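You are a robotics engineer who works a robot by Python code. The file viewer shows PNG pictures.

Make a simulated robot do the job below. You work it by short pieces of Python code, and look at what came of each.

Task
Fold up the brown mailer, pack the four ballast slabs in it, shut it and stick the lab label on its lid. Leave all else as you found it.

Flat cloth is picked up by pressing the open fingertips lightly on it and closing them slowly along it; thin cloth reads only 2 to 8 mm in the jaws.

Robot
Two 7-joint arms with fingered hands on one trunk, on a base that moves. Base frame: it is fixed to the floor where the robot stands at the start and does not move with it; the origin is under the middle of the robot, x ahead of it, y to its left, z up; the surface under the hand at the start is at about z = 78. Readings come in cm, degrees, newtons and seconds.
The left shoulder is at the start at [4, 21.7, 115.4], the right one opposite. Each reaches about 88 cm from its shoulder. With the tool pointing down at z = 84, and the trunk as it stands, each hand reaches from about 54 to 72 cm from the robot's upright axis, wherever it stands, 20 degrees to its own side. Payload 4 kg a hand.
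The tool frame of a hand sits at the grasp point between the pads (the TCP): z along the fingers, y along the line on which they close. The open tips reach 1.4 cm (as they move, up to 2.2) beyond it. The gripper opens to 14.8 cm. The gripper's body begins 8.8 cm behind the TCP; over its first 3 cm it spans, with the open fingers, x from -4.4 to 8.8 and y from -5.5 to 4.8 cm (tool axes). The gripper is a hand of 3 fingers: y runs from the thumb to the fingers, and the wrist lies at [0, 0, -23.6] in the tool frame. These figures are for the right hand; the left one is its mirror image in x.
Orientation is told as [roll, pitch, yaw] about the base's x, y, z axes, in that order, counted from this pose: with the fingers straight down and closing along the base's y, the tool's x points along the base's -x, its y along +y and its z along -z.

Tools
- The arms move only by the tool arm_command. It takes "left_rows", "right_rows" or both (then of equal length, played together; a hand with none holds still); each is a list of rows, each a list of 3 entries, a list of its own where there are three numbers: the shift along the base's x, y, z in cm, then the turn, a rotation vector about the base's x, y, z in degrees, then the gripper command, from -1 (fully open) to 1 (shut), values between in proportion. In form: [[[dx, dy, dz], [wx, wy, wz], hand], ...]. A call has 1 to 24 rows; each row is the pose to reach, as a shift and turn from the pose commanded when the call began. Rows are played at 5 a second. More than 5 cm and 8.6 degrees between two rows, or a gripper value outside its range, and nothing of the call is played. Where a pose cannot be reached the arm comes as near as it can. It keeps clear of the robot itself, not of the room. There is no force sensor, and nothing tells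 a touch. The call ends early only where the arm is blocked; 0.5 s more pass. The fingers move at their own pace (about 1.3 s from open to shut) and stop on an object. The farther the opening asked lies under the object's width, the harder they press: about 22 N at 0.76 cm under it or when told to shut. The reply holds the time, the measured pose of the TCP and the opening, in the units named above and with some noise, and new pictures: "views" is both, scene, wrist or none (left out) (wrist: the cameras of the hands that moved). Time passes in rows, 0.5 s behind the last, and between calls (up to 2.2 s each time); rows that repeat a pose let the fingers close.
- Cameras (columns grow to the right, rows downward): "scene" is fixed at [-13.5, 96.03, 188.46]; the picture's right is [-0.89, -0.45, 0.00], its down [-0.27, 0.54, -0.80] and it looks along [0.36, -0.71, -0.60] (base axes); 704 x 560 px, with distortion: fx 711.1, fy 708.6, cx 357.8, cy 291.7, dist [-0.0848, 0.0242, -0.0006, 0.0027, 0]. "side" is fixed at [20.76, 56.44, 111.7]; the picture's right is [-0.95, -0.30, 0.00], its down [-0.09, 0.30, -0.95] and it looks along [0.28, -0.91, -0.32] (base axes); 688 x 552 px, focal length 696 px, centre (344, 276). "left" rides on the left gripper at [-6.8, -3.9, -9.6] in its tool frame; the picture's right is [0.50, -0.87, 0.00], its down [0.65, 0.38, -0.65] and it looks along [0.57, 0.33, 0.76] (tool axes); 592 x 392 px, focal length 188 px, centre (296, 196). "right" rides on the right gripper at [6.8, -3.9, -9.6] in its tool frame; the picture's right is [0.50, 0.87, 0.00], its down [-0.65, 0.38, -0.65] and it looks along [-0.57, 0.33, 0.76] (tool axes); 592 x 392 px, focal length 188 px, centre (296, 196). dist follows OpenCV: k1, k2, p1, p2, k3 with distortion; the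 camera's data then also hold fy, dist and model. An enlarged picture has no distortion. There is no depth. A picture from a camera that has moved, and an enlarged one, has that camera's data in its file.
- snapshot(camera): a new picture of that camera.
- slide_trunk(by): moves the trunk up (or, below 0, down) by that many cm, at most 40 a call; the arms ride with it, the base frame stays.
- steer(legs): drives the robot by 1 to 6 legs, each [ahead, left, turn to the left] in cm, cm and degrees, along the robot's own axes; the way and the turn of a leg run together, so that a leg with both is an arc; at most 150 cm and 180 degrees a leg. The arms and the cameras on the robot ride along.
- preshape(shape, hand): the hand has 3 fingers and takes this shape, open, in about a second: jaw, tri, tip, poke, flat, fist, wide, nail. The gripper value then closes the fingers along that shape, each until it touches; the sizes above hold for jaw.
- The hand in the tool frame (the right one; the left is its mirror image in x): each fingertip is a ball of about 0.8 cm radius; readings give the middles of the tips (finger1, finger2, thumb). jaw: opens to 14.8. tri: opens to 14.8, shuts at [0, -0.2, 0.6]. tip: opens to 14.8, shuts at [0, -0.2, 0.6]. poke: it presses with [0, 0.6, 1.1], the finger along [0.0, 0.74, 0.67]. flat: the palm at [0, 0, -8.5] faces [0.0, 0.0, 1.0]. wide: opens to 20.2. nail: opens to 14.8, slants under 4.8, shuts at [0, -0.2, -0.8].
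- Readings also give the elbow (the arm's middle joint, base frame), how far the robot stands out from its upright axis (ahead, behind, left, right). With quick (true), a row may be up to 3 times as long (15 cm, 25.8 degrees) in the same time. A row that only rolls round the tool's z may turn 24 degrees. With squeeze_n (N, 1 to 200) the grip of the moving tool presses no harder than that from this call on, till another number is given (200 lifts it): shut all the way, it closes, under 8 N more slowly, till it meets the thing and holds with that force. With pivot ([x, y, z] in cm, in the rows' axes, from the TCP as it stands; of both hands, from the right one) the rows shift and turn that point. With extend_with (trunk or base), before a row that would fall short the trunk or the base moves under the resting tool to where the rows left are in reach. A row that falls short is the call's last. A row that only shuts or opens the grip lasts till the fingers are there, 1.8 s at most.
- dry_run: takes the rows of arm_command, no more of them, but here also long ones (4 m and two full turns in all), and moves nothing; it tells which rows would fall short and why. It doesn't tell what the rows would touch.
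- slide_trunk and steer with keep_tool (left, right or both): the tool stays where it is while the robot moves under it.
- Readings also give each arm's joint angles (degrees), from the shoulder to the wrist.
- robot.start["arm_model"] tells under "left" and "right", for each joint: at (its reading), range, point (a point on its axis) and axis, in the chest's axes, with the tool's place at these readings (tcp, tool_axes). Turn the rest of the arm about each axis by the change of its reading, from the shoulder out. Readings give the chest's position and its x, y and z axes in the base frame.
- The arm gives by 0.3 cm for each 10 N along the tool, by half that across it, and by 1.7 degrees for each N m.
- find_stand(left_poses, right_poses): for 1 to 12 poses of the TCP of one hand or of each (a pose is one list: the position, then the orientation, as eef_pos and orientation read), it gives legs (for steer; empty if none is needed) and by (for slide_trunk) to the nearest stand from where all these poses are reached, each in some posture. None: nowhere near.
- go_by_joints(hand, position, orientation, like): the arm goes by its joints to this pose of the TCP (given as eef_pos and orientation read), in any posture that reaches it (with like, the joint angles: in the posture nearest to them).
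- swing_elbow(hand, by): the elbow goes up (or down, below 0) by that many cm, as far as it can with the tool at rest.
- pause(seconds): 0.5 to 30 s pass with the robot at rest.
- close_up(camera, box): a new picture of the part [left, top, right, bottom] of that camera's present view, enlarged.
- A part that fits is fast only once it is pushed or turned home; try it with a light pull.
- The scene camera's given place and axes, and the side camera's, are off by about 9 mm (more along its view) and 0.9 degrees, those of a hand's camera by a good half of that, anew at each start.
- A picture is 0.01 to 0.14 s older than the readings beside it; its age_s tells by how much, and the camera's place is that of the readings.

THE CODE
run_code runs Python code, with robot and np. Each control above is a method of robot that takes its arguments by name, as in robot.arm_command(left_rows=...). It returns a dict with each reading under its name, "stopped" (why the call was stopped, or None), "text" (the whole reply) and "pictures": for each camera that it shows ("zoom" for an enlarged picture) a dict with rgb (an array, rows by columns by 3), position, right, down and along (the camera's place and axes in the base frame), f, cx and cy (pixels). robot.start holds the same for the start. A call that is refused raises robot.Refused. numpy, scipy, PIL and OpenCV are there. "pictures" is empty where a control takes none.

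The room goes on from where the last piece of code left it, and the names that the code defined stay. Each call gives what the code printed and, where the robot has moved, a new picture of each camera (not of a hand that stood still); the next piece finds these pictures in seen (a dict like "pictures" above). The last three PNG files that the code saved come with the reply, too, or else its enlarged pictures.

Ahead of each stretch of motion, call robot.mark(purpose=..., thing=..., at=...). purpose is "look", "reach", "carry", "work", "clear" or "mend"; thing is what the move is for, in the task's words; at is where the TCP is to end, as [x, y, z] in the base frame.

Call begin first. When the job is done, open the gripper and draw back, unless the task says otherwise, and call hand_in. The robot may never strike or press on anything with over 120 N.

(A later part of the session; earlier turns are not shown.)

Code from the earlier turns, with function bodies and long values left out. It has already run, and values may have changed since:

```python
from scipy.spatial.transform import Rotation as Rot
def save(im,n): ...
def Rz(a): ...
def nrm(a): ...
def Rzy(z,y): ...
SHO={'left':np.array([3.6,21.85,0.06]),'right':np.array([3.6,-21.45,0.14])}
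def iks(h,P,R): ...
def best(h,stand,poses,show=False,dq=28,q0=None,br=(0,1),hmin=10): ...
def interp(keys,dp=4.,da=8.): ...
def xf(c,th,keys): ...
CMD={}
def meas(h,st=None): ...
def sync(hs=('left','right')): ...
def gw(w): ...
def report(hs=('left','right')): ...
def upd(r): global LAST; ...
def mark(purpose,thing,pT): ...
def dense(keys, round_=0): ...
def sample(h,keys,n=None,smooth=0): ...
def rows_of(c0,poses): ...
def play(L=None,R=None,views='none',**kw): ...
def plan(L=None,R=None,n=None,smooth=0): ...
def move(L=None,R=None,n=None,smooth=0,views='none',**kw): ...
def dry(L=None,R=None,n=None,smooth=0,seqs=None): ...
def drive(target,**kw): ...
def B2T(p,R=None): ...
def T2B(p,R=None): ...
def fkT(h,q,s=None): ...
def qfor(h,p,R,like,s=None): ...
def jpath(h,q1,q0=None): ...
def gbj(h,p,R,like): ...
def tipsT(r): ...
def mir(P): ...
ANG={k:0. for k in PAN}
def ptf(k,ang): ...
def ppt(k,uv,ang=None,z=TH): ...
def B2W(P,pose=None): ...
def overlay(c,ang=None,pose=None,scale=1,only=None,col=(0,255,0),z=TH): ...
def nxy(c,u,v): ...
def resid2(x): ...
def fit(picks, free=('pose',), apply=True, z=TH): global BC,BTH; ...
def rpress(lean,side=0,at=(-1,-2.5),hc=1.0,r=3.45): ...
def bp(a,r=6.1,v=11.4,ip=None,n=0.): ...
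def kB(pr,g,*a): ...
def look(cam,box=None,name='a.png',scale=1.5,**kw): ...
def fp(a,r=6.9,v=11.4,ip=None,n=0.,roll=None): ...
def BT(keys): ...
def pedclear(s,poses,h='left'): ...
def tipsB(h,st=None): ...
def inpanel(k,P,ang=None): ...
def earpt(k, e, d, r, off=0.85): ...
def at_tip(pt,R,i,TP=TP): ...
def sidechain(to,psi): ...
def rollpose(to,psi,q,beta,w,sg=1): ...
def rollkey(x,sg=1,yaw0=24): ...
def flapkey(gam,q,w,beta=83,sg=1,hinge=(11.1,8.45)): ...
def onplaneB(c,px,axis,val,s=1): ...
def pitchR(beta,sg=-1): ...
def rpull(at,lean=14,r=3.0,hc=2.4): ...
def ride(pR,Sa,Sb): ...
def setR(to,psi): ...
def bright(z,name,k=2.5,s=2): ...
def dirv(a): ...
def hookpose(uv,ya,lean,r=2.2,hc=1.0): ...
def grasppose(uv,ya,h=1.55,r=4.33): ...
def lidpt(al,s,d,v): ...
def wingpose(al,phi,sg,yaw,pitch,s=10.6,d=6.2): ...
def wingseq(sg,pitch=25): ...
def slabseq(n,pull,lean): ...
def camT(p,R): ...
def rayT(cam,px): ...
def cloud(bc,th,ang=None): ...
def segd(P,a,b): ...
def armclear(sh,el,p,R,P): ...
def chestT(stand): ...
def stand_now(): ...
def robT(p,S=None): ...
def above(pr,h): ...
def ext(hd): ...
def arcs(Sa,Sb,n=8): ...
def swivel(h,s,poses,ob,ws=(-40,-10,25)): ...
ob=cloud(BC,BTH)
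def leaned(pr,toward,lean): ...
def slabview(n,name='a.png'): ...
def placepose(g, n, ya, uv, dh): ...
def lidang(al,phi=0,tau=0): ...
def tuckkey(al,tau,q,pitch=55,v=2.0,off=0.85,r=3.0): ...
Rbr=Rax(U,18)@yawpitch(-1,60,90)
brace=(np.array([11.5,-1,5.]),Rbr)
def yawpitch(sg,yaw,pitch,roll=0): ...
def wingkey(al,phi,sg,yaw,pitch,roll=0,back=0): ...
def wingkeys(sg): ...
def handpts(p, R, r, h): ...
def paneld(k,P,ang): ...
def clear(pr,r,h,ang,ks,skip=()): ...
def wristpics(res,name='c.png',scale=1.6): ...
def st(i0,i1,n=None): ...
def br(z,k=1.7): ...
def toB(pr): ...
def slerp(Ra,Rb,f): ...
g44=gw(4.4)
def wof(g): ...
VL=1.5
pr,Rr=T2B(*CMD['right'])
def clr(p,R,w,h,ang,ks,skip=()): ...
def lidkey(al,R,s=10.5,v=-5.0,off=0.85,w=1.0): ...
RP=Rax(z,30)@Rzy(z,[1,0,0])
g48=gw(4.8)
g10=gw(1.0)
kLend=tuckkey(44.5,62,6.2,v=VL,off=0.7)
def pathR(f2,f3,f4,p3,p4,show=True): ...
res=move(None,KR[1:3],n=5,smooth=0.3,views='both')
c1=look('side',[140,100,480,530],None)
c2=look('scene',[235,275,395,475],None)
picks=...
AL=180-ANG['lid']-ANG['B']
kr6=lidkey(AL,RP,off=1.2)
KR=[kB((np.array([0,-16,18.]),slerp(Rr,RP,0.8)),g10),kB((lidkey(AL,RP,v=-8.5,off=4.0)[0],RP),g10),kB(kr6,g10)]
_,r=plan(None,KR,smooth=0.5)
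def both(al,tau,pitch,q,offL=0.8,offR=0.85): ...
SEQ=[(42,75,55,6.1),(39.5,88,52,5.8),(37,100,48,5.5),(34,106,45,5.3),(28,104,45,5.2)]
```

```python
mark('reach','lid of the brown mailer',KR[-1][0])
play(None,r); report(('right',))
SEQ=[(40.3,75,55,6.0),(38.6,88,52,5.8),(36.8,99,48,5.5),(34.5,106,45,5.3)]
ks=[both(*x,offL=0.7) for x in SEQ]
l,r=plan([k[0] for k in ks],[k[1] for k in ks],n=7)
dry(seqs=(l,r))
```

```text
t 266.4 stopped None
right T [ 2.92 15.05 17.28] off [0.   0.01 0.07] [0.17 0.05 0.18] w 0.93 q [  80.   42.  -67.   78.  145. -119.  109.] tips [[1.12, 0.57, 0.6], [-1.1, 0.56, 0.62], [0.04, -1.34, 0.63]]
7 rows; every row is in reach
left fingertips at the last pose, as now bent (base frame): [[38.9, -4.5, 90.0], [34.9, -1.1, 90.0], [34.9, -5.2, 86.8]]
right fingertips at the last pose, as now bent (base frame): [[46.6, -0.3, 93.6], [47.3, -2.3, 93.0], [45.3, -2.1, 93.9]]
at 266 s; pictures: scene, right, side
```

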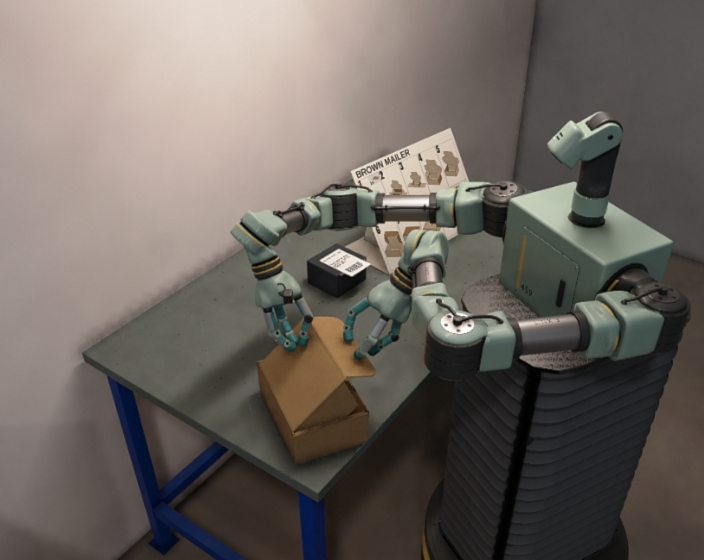

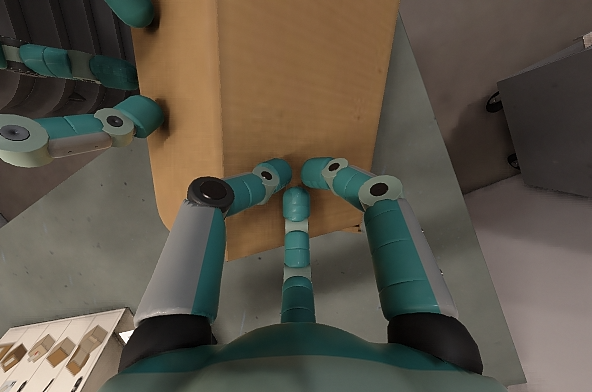

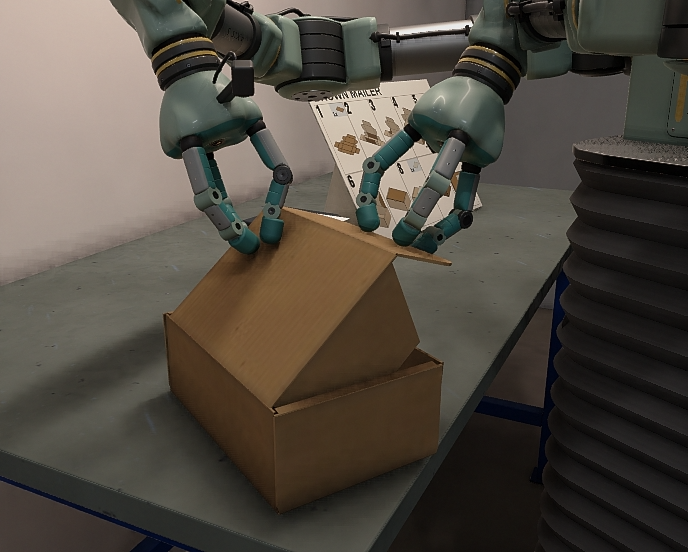

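```python
mark('work','tuck flap of the brown mailer',l[-1][0])
res=play(l,r,views='both')
report()
ANG.update(lidang(34.5,89,105))
print(inpanel('tuck',tipsB('left')).round(2), inpanel('lid',tipsB('right')).round(2))
c1=look('side',[240,200,480,450],'a.png',1.3); c2=look('scene',[275,315,395,445],'b.png',1.3)
wristpics(res)
```

```text
t 268.3 stopped None
left T [-7.84 10.17 11.48] off [ 0.02 -0.1  -0.04] [-0.14 -0.03 -0.41] w 4.34 q [  83.  -11.  -98.  108.   89. -133.  161.] tips [[-2.57, 1.53, 0.61], [2.66, 1.45, 0.52], [0.1, -3.02, 0.57]]
right T [ 2.25 14.05 16.17] off [-0.09 -0.04  0.07] [0.26 0.1  0.18] w 0.93 q [  79.   44.  -66.   82.  144. -117.  109.] tips [[1.12, 0.57, 0.6], [-1.1, 0.56, 0.62], [0.04, -1.34, 0.63]]
[[36.26 -1.15 -0.66]
 [36.29  4.09 -0.74]
 [40.34  1.54 -2.65]] [[25.75 -4.25 -2.03]
 [26.27 -6.05 -0.85]
 [27.7  -4.37 -1.04]]
at 268 s; pictures: scene, right, left, side, a.png, b.png, c.png
```

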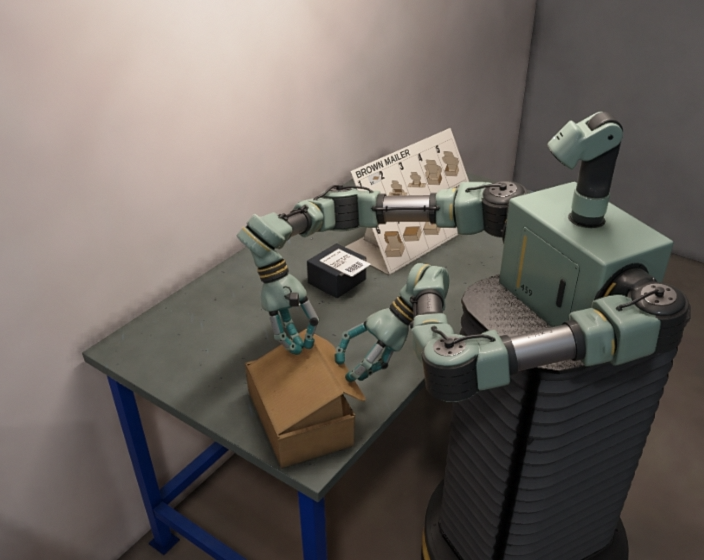

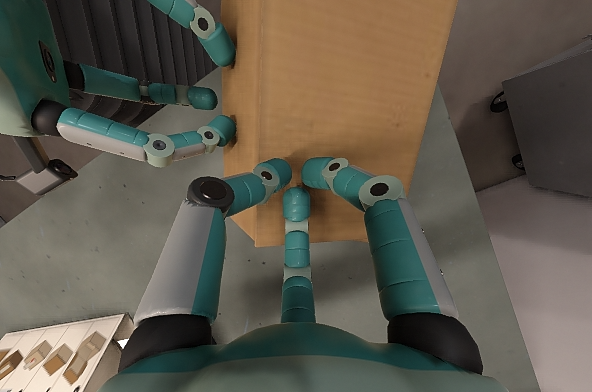

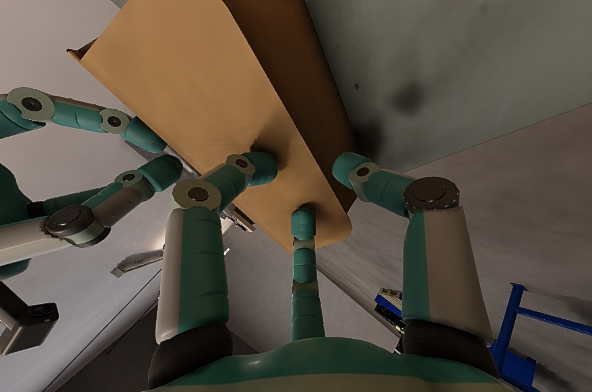

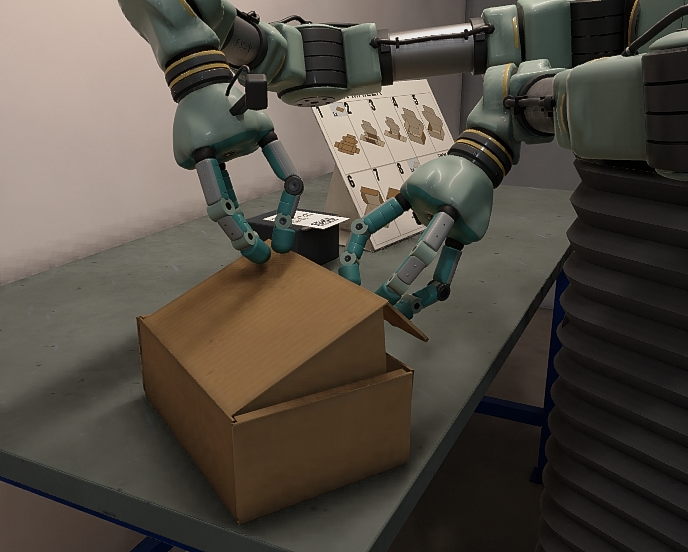

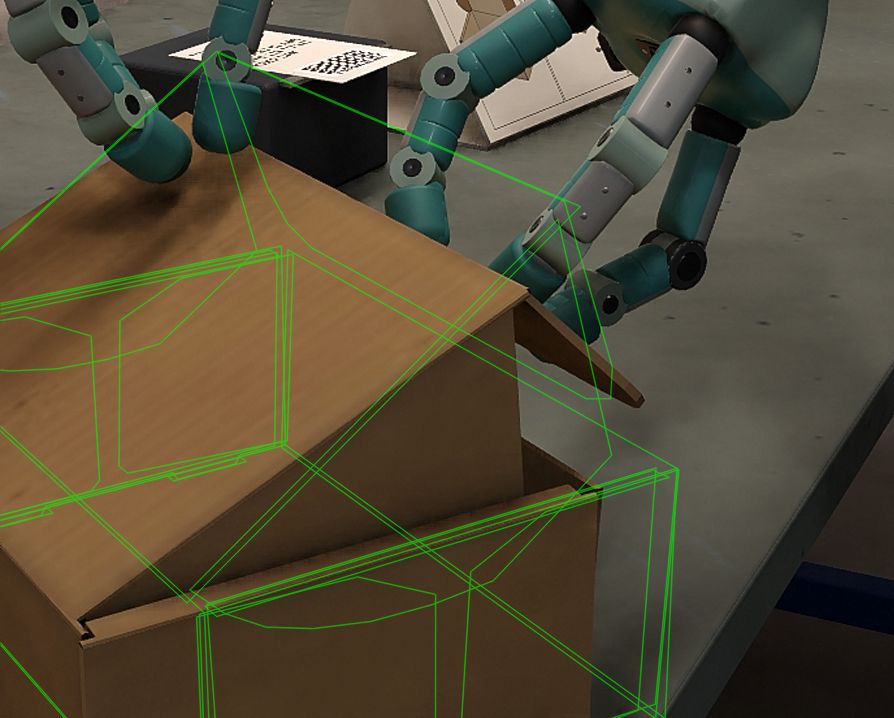

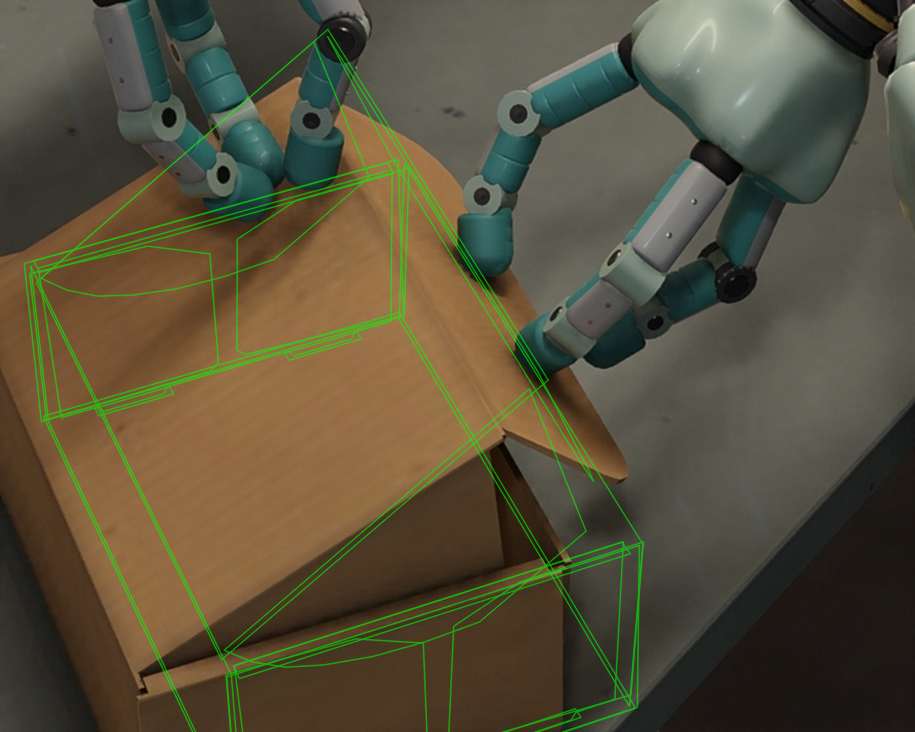

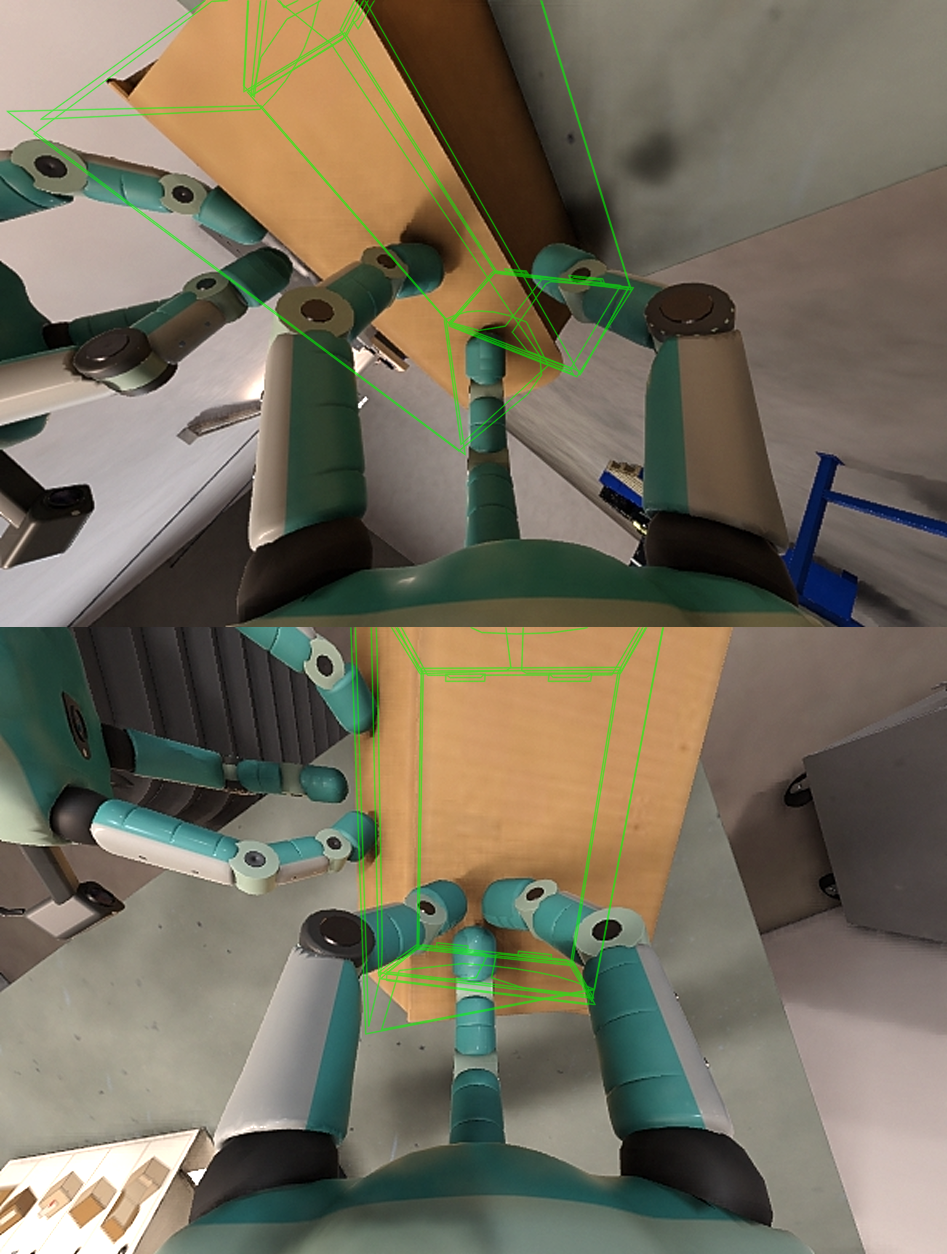

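```python
c1=look('side',[120,200,480,530],None); c2=look('scene',[225,305,385,480],None)
save(br(c1['rgb'],1.7),'a.png'); save(br(c2['rgb'],1.7),'b.png')
print(brace,Rbr)
```

```text
(array([11.5, -1. ,  5. ]), array([[ 0.87,  0.5 ,  0.  ],
       [ 0.48, -0.82,  0.31],
       [ 0.15, -0.27, -0.95]])) [[ 0.87  0.5   0.  ]
 [ 0.48 -0.82  0.31]
 [ 0.15 -0.27 -0.95]]
at 268 s; pictures: a.png, b.png
```

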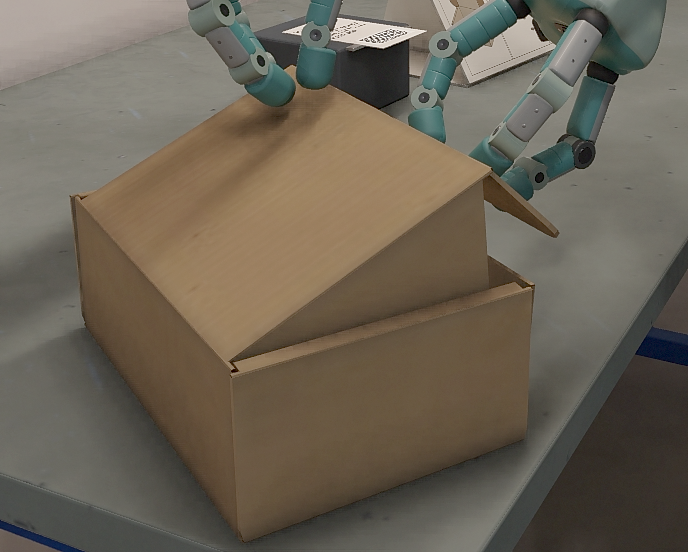

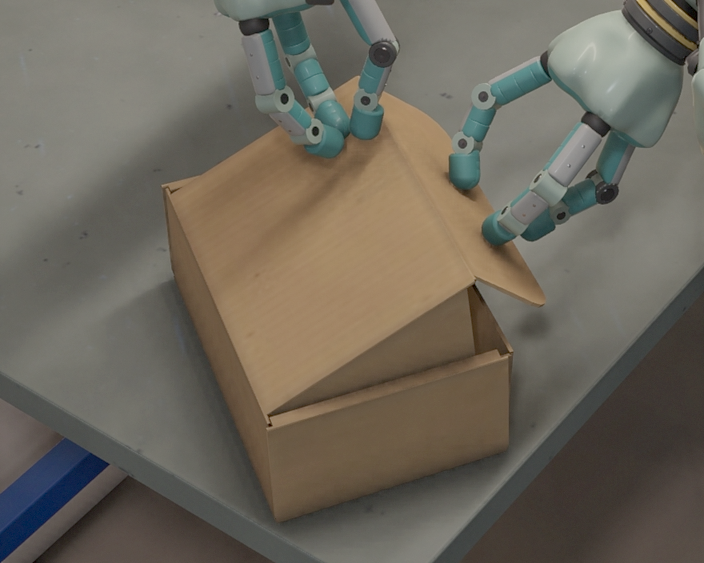

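```python
ANG.update(lidang(23,89,65))
picks=[(c1,1,'base',(7.75,11.85),(243,541),0),(c1,1,'base',(-7.75,11.85),(526,437),0),(c1,1,'base',(7.75,-11.85),(85,326),0),
(c1,1,'lid',(30.9,10.67),(489,170),0),(c1,1,'lid',(30.9,-10.67),(291,66),0),(c1,1,'oL',(7.78,20.17),(231,376),0),(c1,1,'oL',(-7.78,20.17),(531,289),0),
(c1,1,'tuck',(38.4,8.9),(558,233),0),(c1,1,'lid',(16.1,10.67),(229,362),0),
(c2,1,'base',(7.75,11.85),(279,521),0),(c2,1,'base',(-7.75,11.85),(507,451),0),(c2,1,'lid',(30.9,10.67),(474,282),0),(c2,1,'lid',(30.9,-10.67),(358,76),0),(c2,1,'oL',(7.78,20.17),(269,428),0),(c2,1,'oL',(-7.78,20.17),(509,356),0),(c2,1,'tuck',(38.4,8.9),(545,302),0)]
fit(picks,free=('pose','lid','tuck','B'))
AL=180-ANG['lid']-ANG['B']; print(AL,'corners',B2T([-7.75,11.85,0]),B2T([7.75,11.85,0]))
print(inpanel('tuck',tipsB('left')).round(2), inpanel('lid',tipsB('right')).round(2)); print(tipsB('left').round(2), tipsB('right').round(2))
save(overlay(c1,scale=1.3),'a.png'); save(overlay(c2,scale=1.3),'b.png'); look('left',None,'c.png',1.6);
```

```text
pose [-0.41 19.05 57.65] {'lid': np.float64(66.0), 'tuck': np.float64(67.9), 'B': np.float64(90.2)} res [0.1  0.1  0.08 0.03 0.07 0.11 0.05 0.16 0.16 0.14 0.1  0.1  0.08 0.09 0.07 0.18]
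23.8188330252527 corners [-14.57  18.84   0.  ] [-6.28 31.93  0.  ]
[[35.3  -1.02 -0.86]
 [35.43  4.21 -0.99]
 [39.87  1.6  -0.85]] [[27.56 -3.96 -2.76]
 [28.26 -5.78 -1.71]
 [29.67 -4.13 -2.15]]
[[ -9.92  -1.02  12.13]
 [-10.11   4.21  12.13]
 [-13.21   1.6    8.94]] [[-1.87 -3.96 15.78]
 [-2.93 -5.78 15.1 ]
 [-4.04 -4.13 16.07]]
at 268 s; pictures: a.png, b.png, c.png
```

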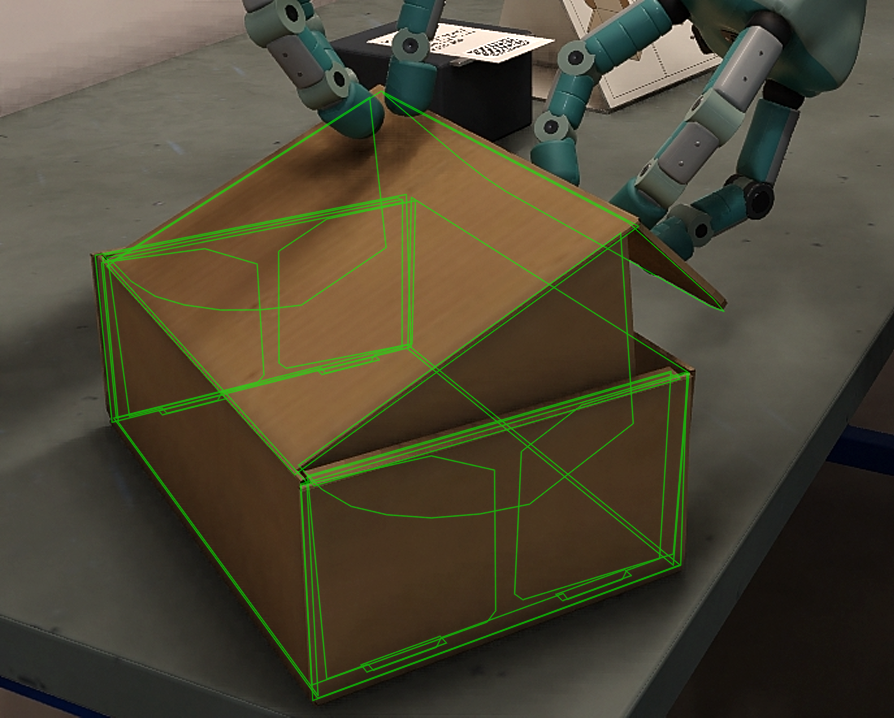

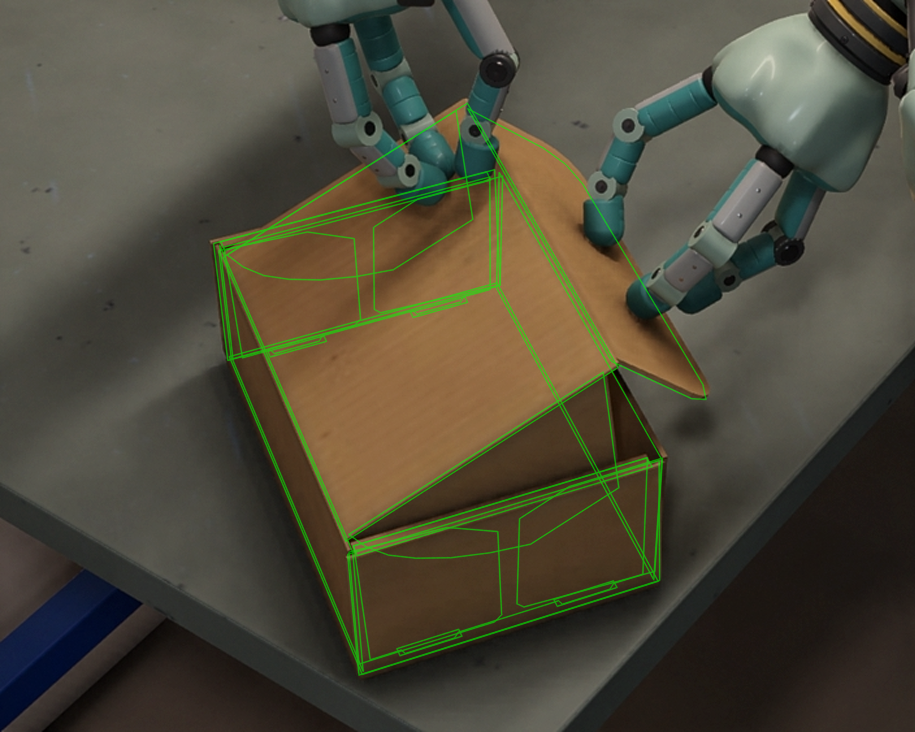

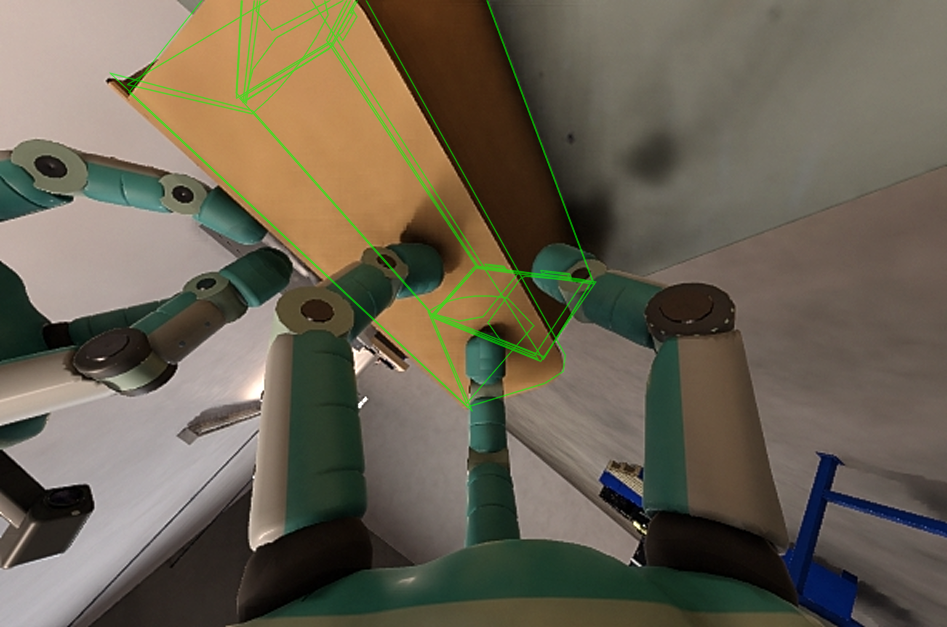

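```python
s=stand_now(); cc,Rc=chestT(s); print(T2B(cc+Rc@SHO['right']),T2B(cc+Rc@SHO['left']))
wB=2.6; gB=gw(wB); A=dict(ANG)
for p in ([10.6,1.0,6.8],[10.9,1.0,6.3],[11.2,1,6.0]):
    p=np.array(p); print(p,clr(p,Rbr,wB,'right',A,['B','lid']),clr(p,Rbr,wB,'right',lidang(36,89,100),['B','lid']))
    print(np.round([x[0] for x in handpts(p,Rbr,(wB+1.6)/2,'right')][6:18],1).tolist())
pRb,RRb=T2B(*CMD['right']); print(pRb, np.degrees(Rot.from_matrix(Rbr@RRb.T).magnitude()))
pb=np.array([10.9,1.0,6.3])
KR=[kB((pRb+[3,0.5,0.5],slerp(RRb,Rbr,0.25)),g10),kB((np.array([10.5,0,13.]),Rbr),gB),kB((pb+[0.8,0,1.5],Rbr),gB),kB((pb+[0.1,0,0],Rbr),gB)]
_,r=plan(None,KR,smooth=0.5)
for p,R,g in r:
    x=T2B(p,R); print(x[0].round(1),clr(*x,wof(g),'right',A,['B','lid']))
dry(seqs=(None,r)); swivel('right',s,[x[:2] for x in r[::2]],ob,ws=(-10,10,30))
```

```text
[-51.75  -8.22  35.84] [-54.97  34.96  35.76]
[10.6  1.   6.8] {'B': '-0.4@9', 'lid': '-0.3@10'} {'B': '-0.5@9', 'lid': '-0.4@10'}
[[9.5, -0.6, 5.8], [9.1, -1.5, 6.4], [8.7, -2.5, 7.1], [8.3, -3.6, 8.2], [7.9, -4.7, 9.3], [8.3, -4.8, 11.5], [9.5, 2.9, 6.9], [9.1, 3.3, 8.0], [8.7, 3.7, 9.1], [8.3, 3.9, 10.6], [7.9, 4.1, 12.1], [8.3, 2.9, 14.0]]
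[10.9  1.   6.3] {'B': '-0.5@10', 'lid': '-0.5@10'} {'B': '-0.6@10', 'lid': '-0.6@10'}
[[9.8, -0.6, 5.3], [9.4, -1.5, 5.9], [9.0, -2.5, 6.6], [8.6, -3.6, 7.7], [8.2, -4.7, 8.8], [8.6, -4.8, 11.0], [9.8, 2.9, 6.4], [9.4, 3.3, 7.5], [9.0, 3.7, 8.6], [8.6, 3.9, 10.1], [8.2, 4.1, 11.6], [8.6, 2.9, 13.5]]
[11.2  1.   6. ] {'B': '-0.3@10', 'lid': '-0.2@10'} {'B': '-0.4@10', 'lid': '-0.3@10'}
[[10.1, -0.6, 5.0], [9.7, -1.5, 5.6], [9.3, -2.5, 6.3], [8.9, -3.6, 7.4], [8.5, -4.7, 8.5], [8.9, -4.8, 10.7], [10.1, 2.9, 6.1], [9.7, 3.3, 7.2], [9.3, 3.7, 8.3], [8.9, 3.9, 9.8], [8.5, 4.1, 11.3], [8.9, 2.9, 13.2]]
[-2.71 -4.98 16.1 ] 33.71254383765043
[-1.2 -4.7 16.3] {'B': '9.9@1', 'lid': '1.8@6'}
[ 1.6 -3.9 16.1] {'B': '7.8@0', 'lid': '2.7@6'}
[ 4.6 -2.6 15.1] {'B': '5.5@0', 'lid': '2.8@6'}
[ 7.7 -1.2 14. ] {'B': '3.8@6', 'lid': '2.9@6'}
[10.3  0.  12.3] {'B': '2.5@6', 'lid': '2.4@6'}
[11.3  0.8  8.5] {'B': '0.9@8', 'lid': '0.9@8'}
[11.   1.   6.3] {'B': '-0.4@10', 'lid': '-0.4@10'}
7 rows; every row is in reach
right fingertips at the last pose, as now bent (base frame): [[51.9, 13.7, 83.7], [51.4, 11.6, 83.3], [49.8, 12.9, 84.0]]
[ 3. 15. 16.] D54.3 [ 100   43 -104   77  151  -92   92]  |-10: m 21 lid 0.7 card23.1 |10: m 13 lid 0.7 card25.0 |30: m  1 lid 0.7 card29.3
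[ 4. 22. 15.] D58.0 [  97   34 -102   63  147  -92  103]  |-10: m 28 lid-3.6 card28.6 |10: m 17 lid-3.6 card30.0 |30: m  3 lid-3.6 card33.1
[ 5. 28. 12.] D62.2 [  92   22 -101   42  144  -93  109]  |-10: m 27 lid-3.1 card36.0 |10: m 20 lid-3.1 card37.0 |30: m  4 lid-3.1 card38.7
[ 5. 29.  6.] D63.2 [  86   17 -100   35  141  -89  104]  |-10: m 20 lid-3.7 card37.4 |10: m 20 lid-4.0 card38.0 |30: m  6 lid-4.2 card38.9
at 268 s; pictures: scene, side
```

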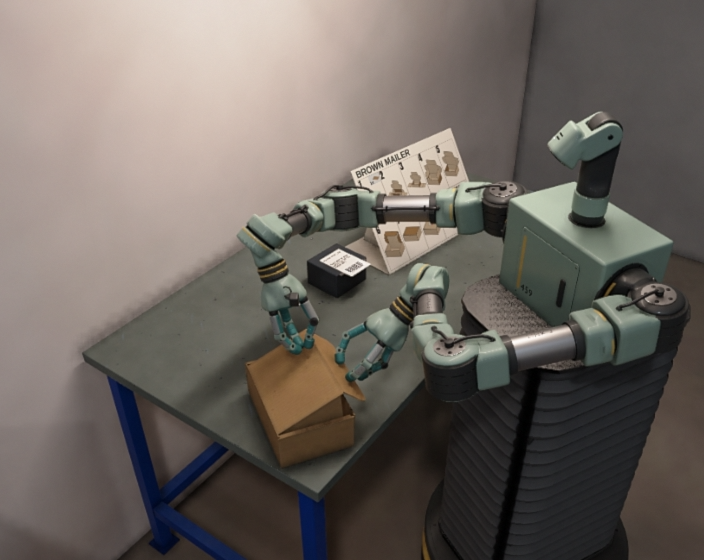

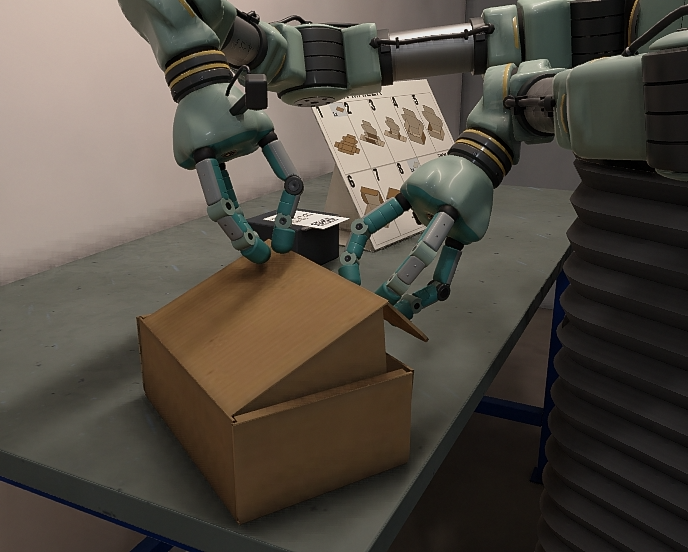

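```python
zb=nrm(np.array([0,0.12,-1.])); Rb2=Rz(2)@Rzy(zb,[0.5,-0.866,0])
for u in np.arange(10.4,11.3,0.1):
    pts=handpts(np.array([u,1.5,7.0]),Rb2,(wB+1.6)/2,'right'); d=[paneld('B',P,A)-rad for P,rad in pts]
    print('%.1f'%u,'f2 %.2f th %.2f'%(min(d[6:12]),min(d[12:18])))
```

```text
10.4 f2 -0.01 th -0.15
10.5 f2 0.05 th -0.06
10.6 f2 0.11 th 0.03
10.7 f2 0.18 th 0.12
10.8 f2 0.25 th 0.22
10.9 f2 0.33 th 0.31
11.0 f2 0.41 th 0.41
11.1 f2 0.49 th 0.50
11.2 f2 0.58 th 0.60
11.3 f2 0.66 th 0.70
at 268 s; pictures: none, as the robot has not moved
```

```python
pb=np.array([10.45,1.5,7.0])
KR=[kB((pRb+[3,0.5,0.5],slerp(RRb,Rb2,0.25)),g10),kB((np.array([10.3,0.7,12.5]),Rb2),gB),kB((pb+[0.6,0,1.3],Rb2),gB),kB((pb,Rb2),gB)]
_,r=plan(None,KR,smooth=0.5,n=8)
print(min(float(clr(*T2B(p,R),wof(g),'right',A,['lid'])['lid'].split('@')[0]) for p,R,g in r[:-1]))
dry(seqs=(None,r))
def lidang(al,phi=0,tau=0):
    a=dict(ANG); B=BANG; a.update(B=B,lid=180-al-B,wL=phi,wR=phi,tuck=tau); return a
BANG=90.0
mark('mend','back wall of the brown mailer',r[-1][0])
play(None,r); report(('right',))
c1=look('side',[100,200,480,530],'a.png',1.3); c2=look('scene',[205,305,385,480],'b.png',1.3)
```

```text
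0.9
8 rows; every row is in reach
right fingertips at the last pose, as now bent (base frame): [[51.2, 13.5, 84.3], [50.8, 11.4, 84.2], [49.1, 12.7, 84.5]]
t 270.3 stopped None
right T [ 4.03 28.9   6.99] off [ 0.12  0.23 -0.01] [-0.23  0.18 -0.02] w 2.67 q [  82.   14.  -77.   39.  116. -106.  119.] tips [[1.74, 1.0, 0.66], [-1.69, 1.09, 0.57], [-0.1, -2.08, 0.62]]
at 270 s; pictures: scene, right, side, a.png, b.png
```

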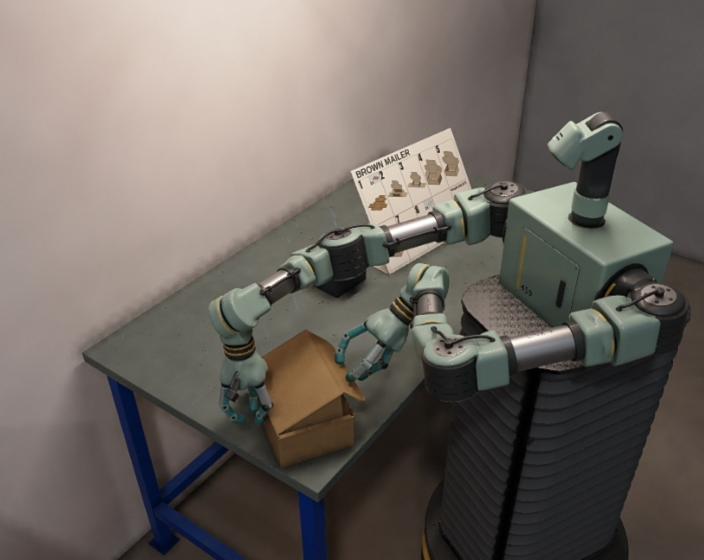

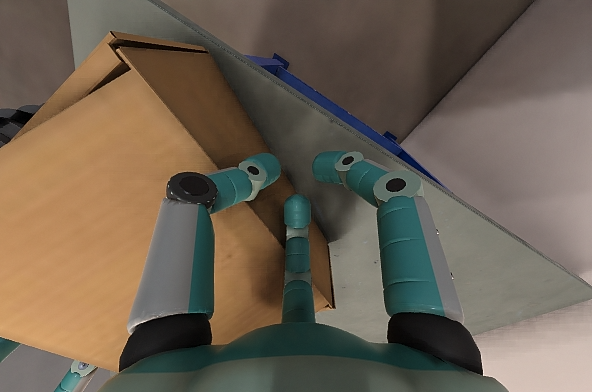

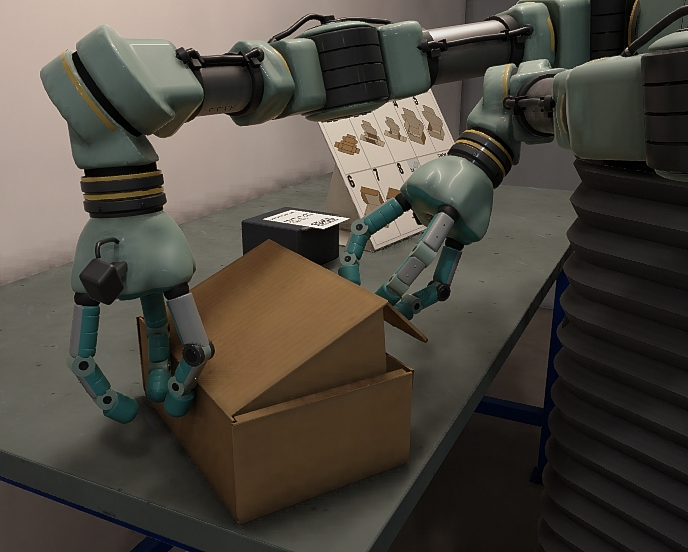

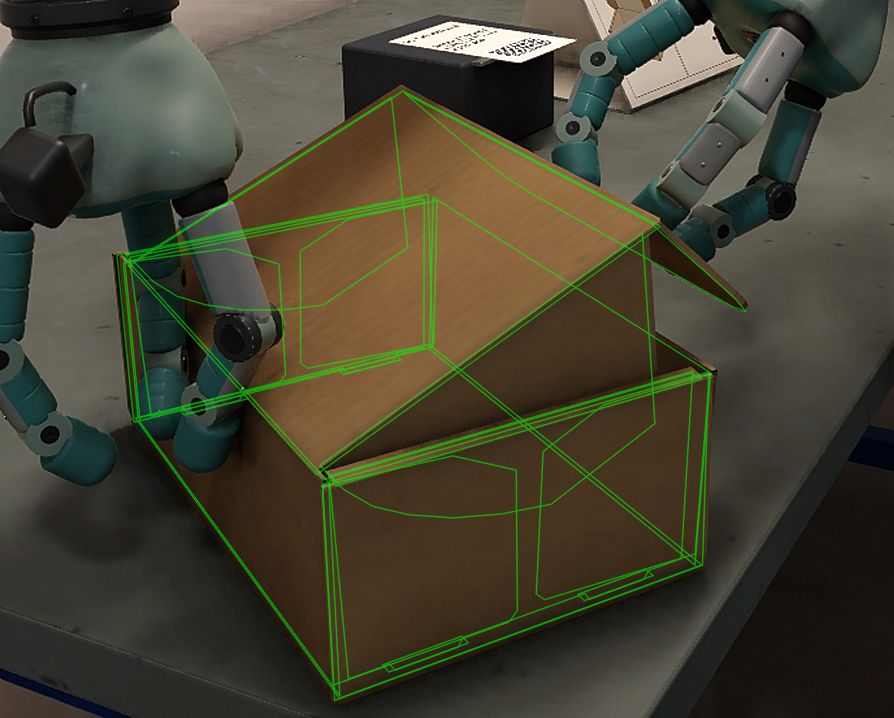

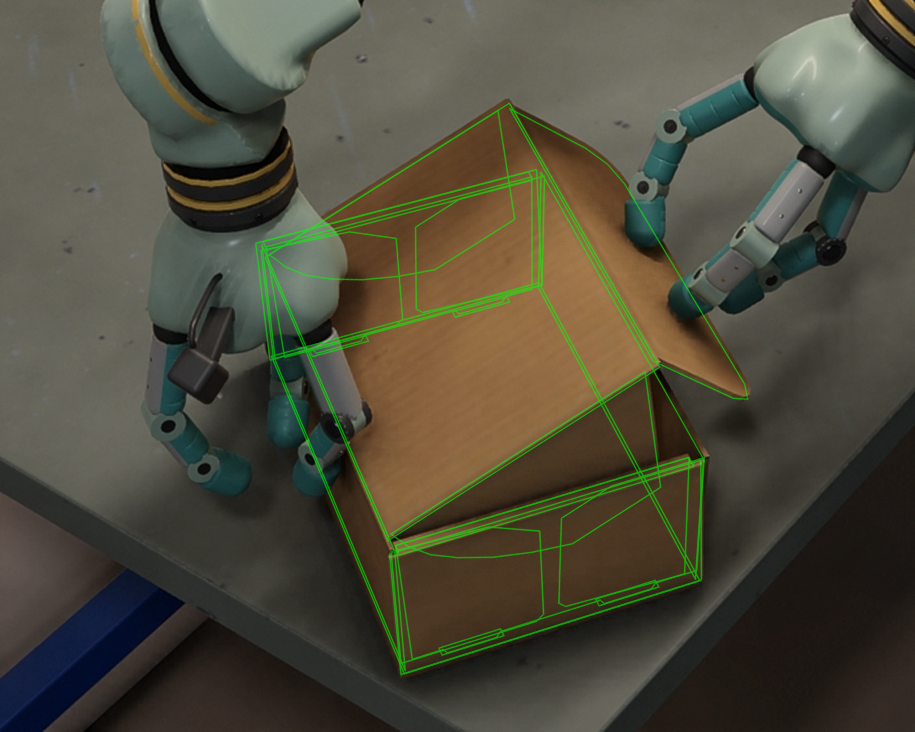

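```python
def tk(al,tau,q,du=0.0,pitch=45,off=0.85):
    p,R=tuckkey(al,tau,q,pitch=pitch,v=1.6,off=off); return kB((p+[du,0,0],R),g44)
print(T2B(CMD['left'][0]),T2B(tk(23.8,68,4.45)[0]))
KL=[tk(24.3,78,4.35,0.2),tk(25.5,87,4.2,0.3),tk(29,91,4.1,0.3)]
print([T2B(k[0]).round(2) for k in KL])
dry(KL,n=6)
mark('mend','tuck flap of the brown mailer',KL[-1][0])
res=move(KL,None,n=6,views='both')
report()
ANG.update(lidang(29,89,91))
print(inpanel('tuck',tipsB('left')).round(2))
c1=look('side',[200,200,480,450],'a.png',1.3); c2=look('scene',[255,305,385,450],'b.png',1.3)
wristpics(res)
```

```text
[-11.39   1.6   11.52] [-11.41   1.6   11.44]
[array([-10.65,   1.6 ,  11.03]), array([-9.92,  1.6 , 11.02]), array([-9.42,  1.6 , 11.9 ])]
6 rows; every row is in reach
left fingertips at the last pose, as now bent (base frame): [[40.2, -3.0, 90.4], [36.3, 0.4, 90.4], [36.1, -3.7, 87.2]]
t 272.1 stopped None
left T [-6.78 11.73 11.93] off [ 0.03 -0.21  0.03] [-0.28 -0.06 -0.13] w 4.42 q [  82.  -10.  -96.  105.   85. -130.  154.] tips [[-2.57, 1.53, 0.61], [2.48, 1.67, 0.62], [0.1, -3.02, 0.57]]
right T [ 3.99 28.92  6.98] off [ 0.07  0.24 -0.02] [-0.23  0.18  0.38] w 2.67 q [  82.   14.  -77.   39.  117. -106.  119.] tips [[1.74, 1.0, 0.66], [-1.71, 1.03, 0.65], [-0.1, -2.08, 0.62]]
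[[34.88 -1.11 -0.73]
 [34.76  3.94 -0.66]
 [39.22  1.56 -2.1 ]]
at 272 s; pictures: scene, left, side, a.png, b.png, c.png
```

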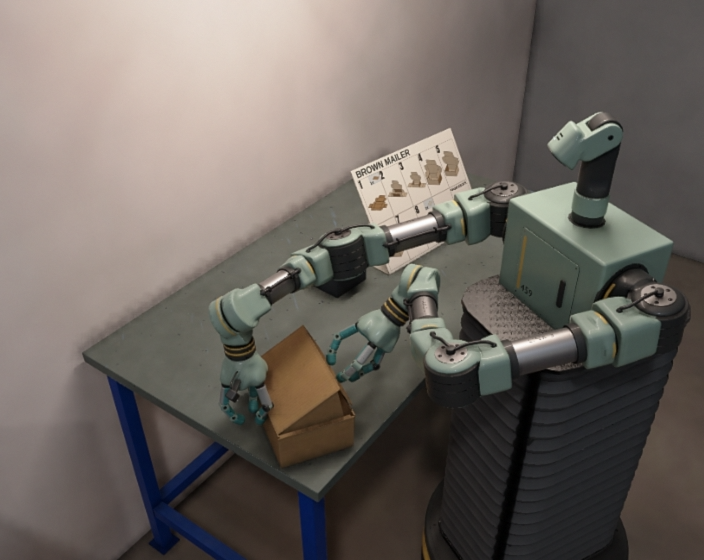

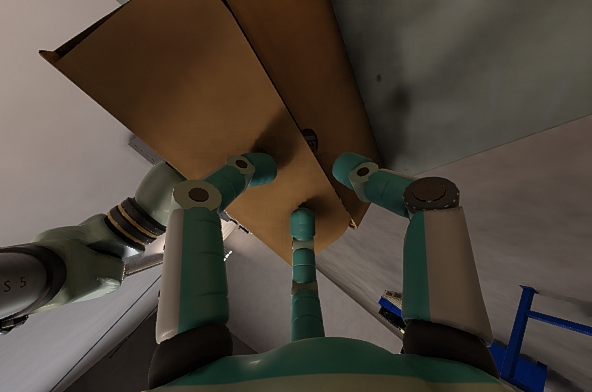

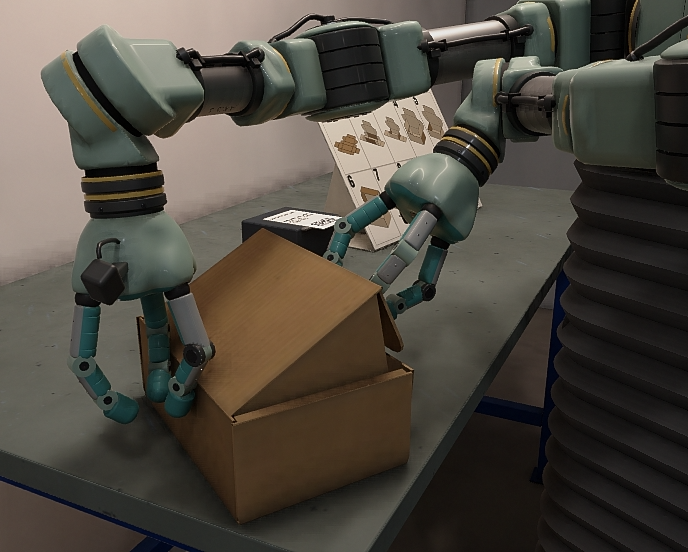

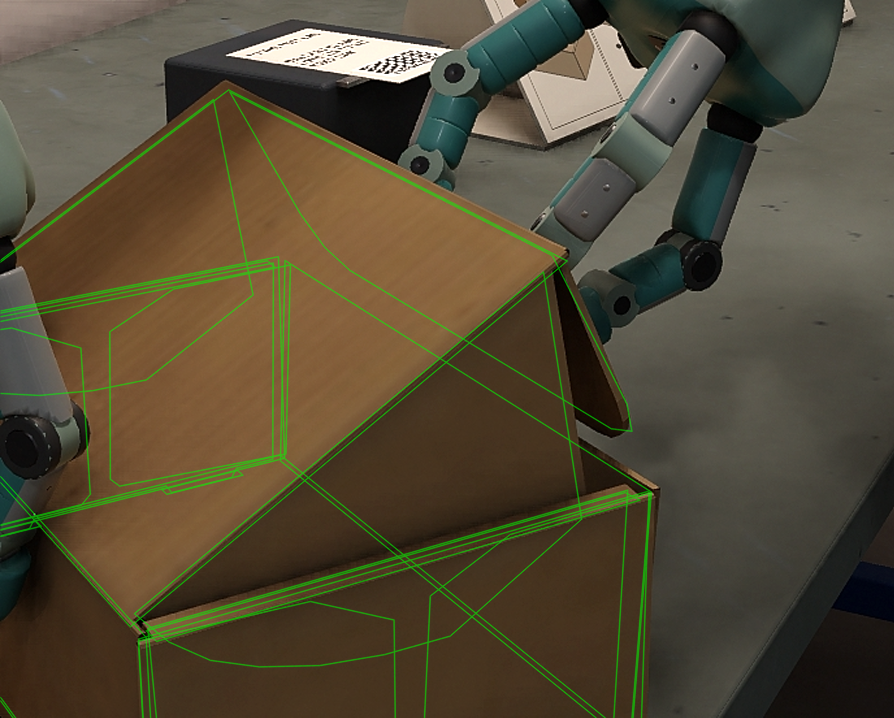

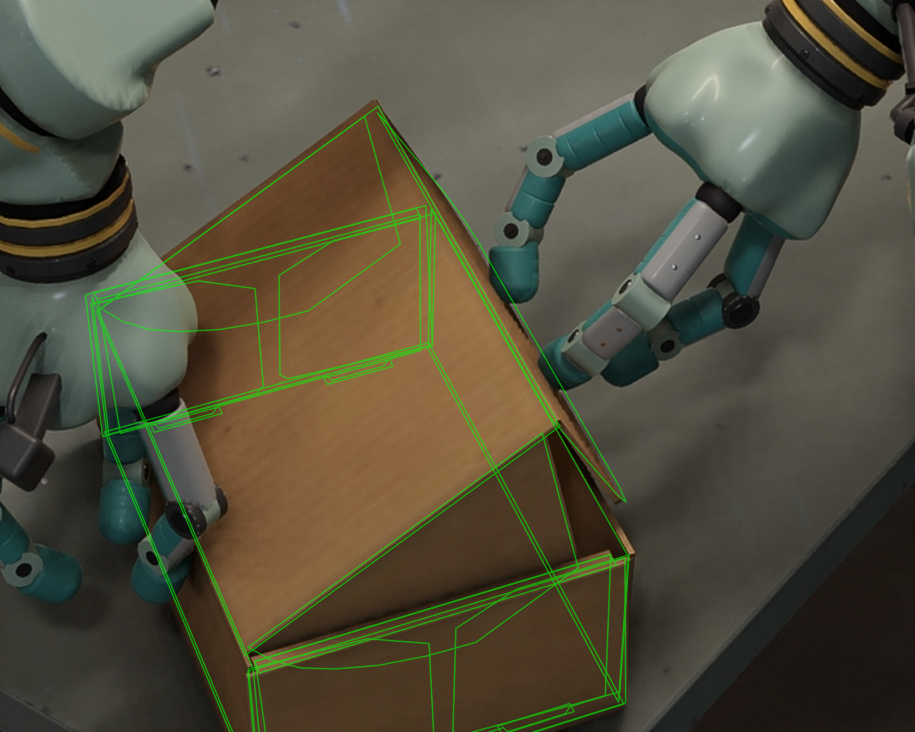

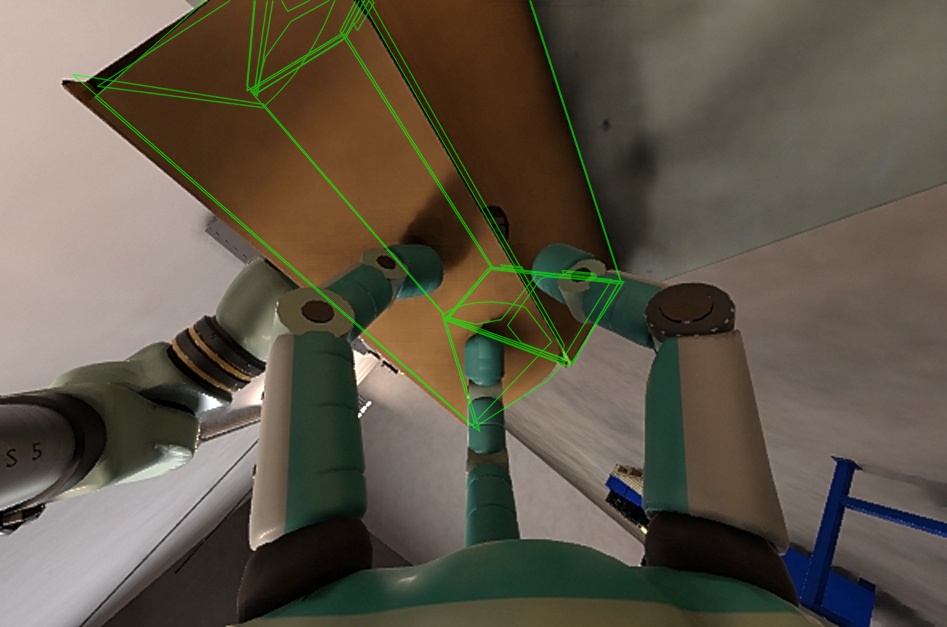

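```python
KL=[tk(32.5,96,4.0,0.2),tk(33.5,102,4.0,0.2),tk(33.5,107,4.0,0.2)]
mark('work','tuck flap of the brown mailer',KL[-1][0])
res=move(KL,None,n=4,views='both')
report()
ANG.update(lidang(33.5,89,107))
print(inpanel('tuck',tipsB('left')).round(2))
c1=look('side',[330,250,450,400],'a.png',1.3); c2=look('scene',[295,345,385,440],'b.png',1.3)
wristpics(res)
```

```text
t 273.5 stopped None
left T [-6.14 12.76 12.56] off [ 0.01 -0.21  0.05] [-0.14 -0.03 -0.23] w 4.4 q [  82.   -9.  -95.  104.   84. -128.  151.] tips [[-2.57, 1.53, 0.61], [2.59, 1.57, 0.61], [0.1, -3.02, 0.57]]
right T [ 4.03 28.92  6.98] off [ 0.11  0.25 -0.02] [-0.23  0.18  0.38] w 2.61 q [  82.   14.  -77.   39.  117. -106.  119.] tips [[1.74, 1.0, 0.66], [-1.71, 1.03, 0.65], [-0.1, -2.08, 0.62]]
[[34.82 -1.1  -0.83]
 [34.79  4.06 -0.78]
 [38.8   1.58 -3.03]]
at 273 s; pictures: scene, left, side, a.png, b.png, c.png
```

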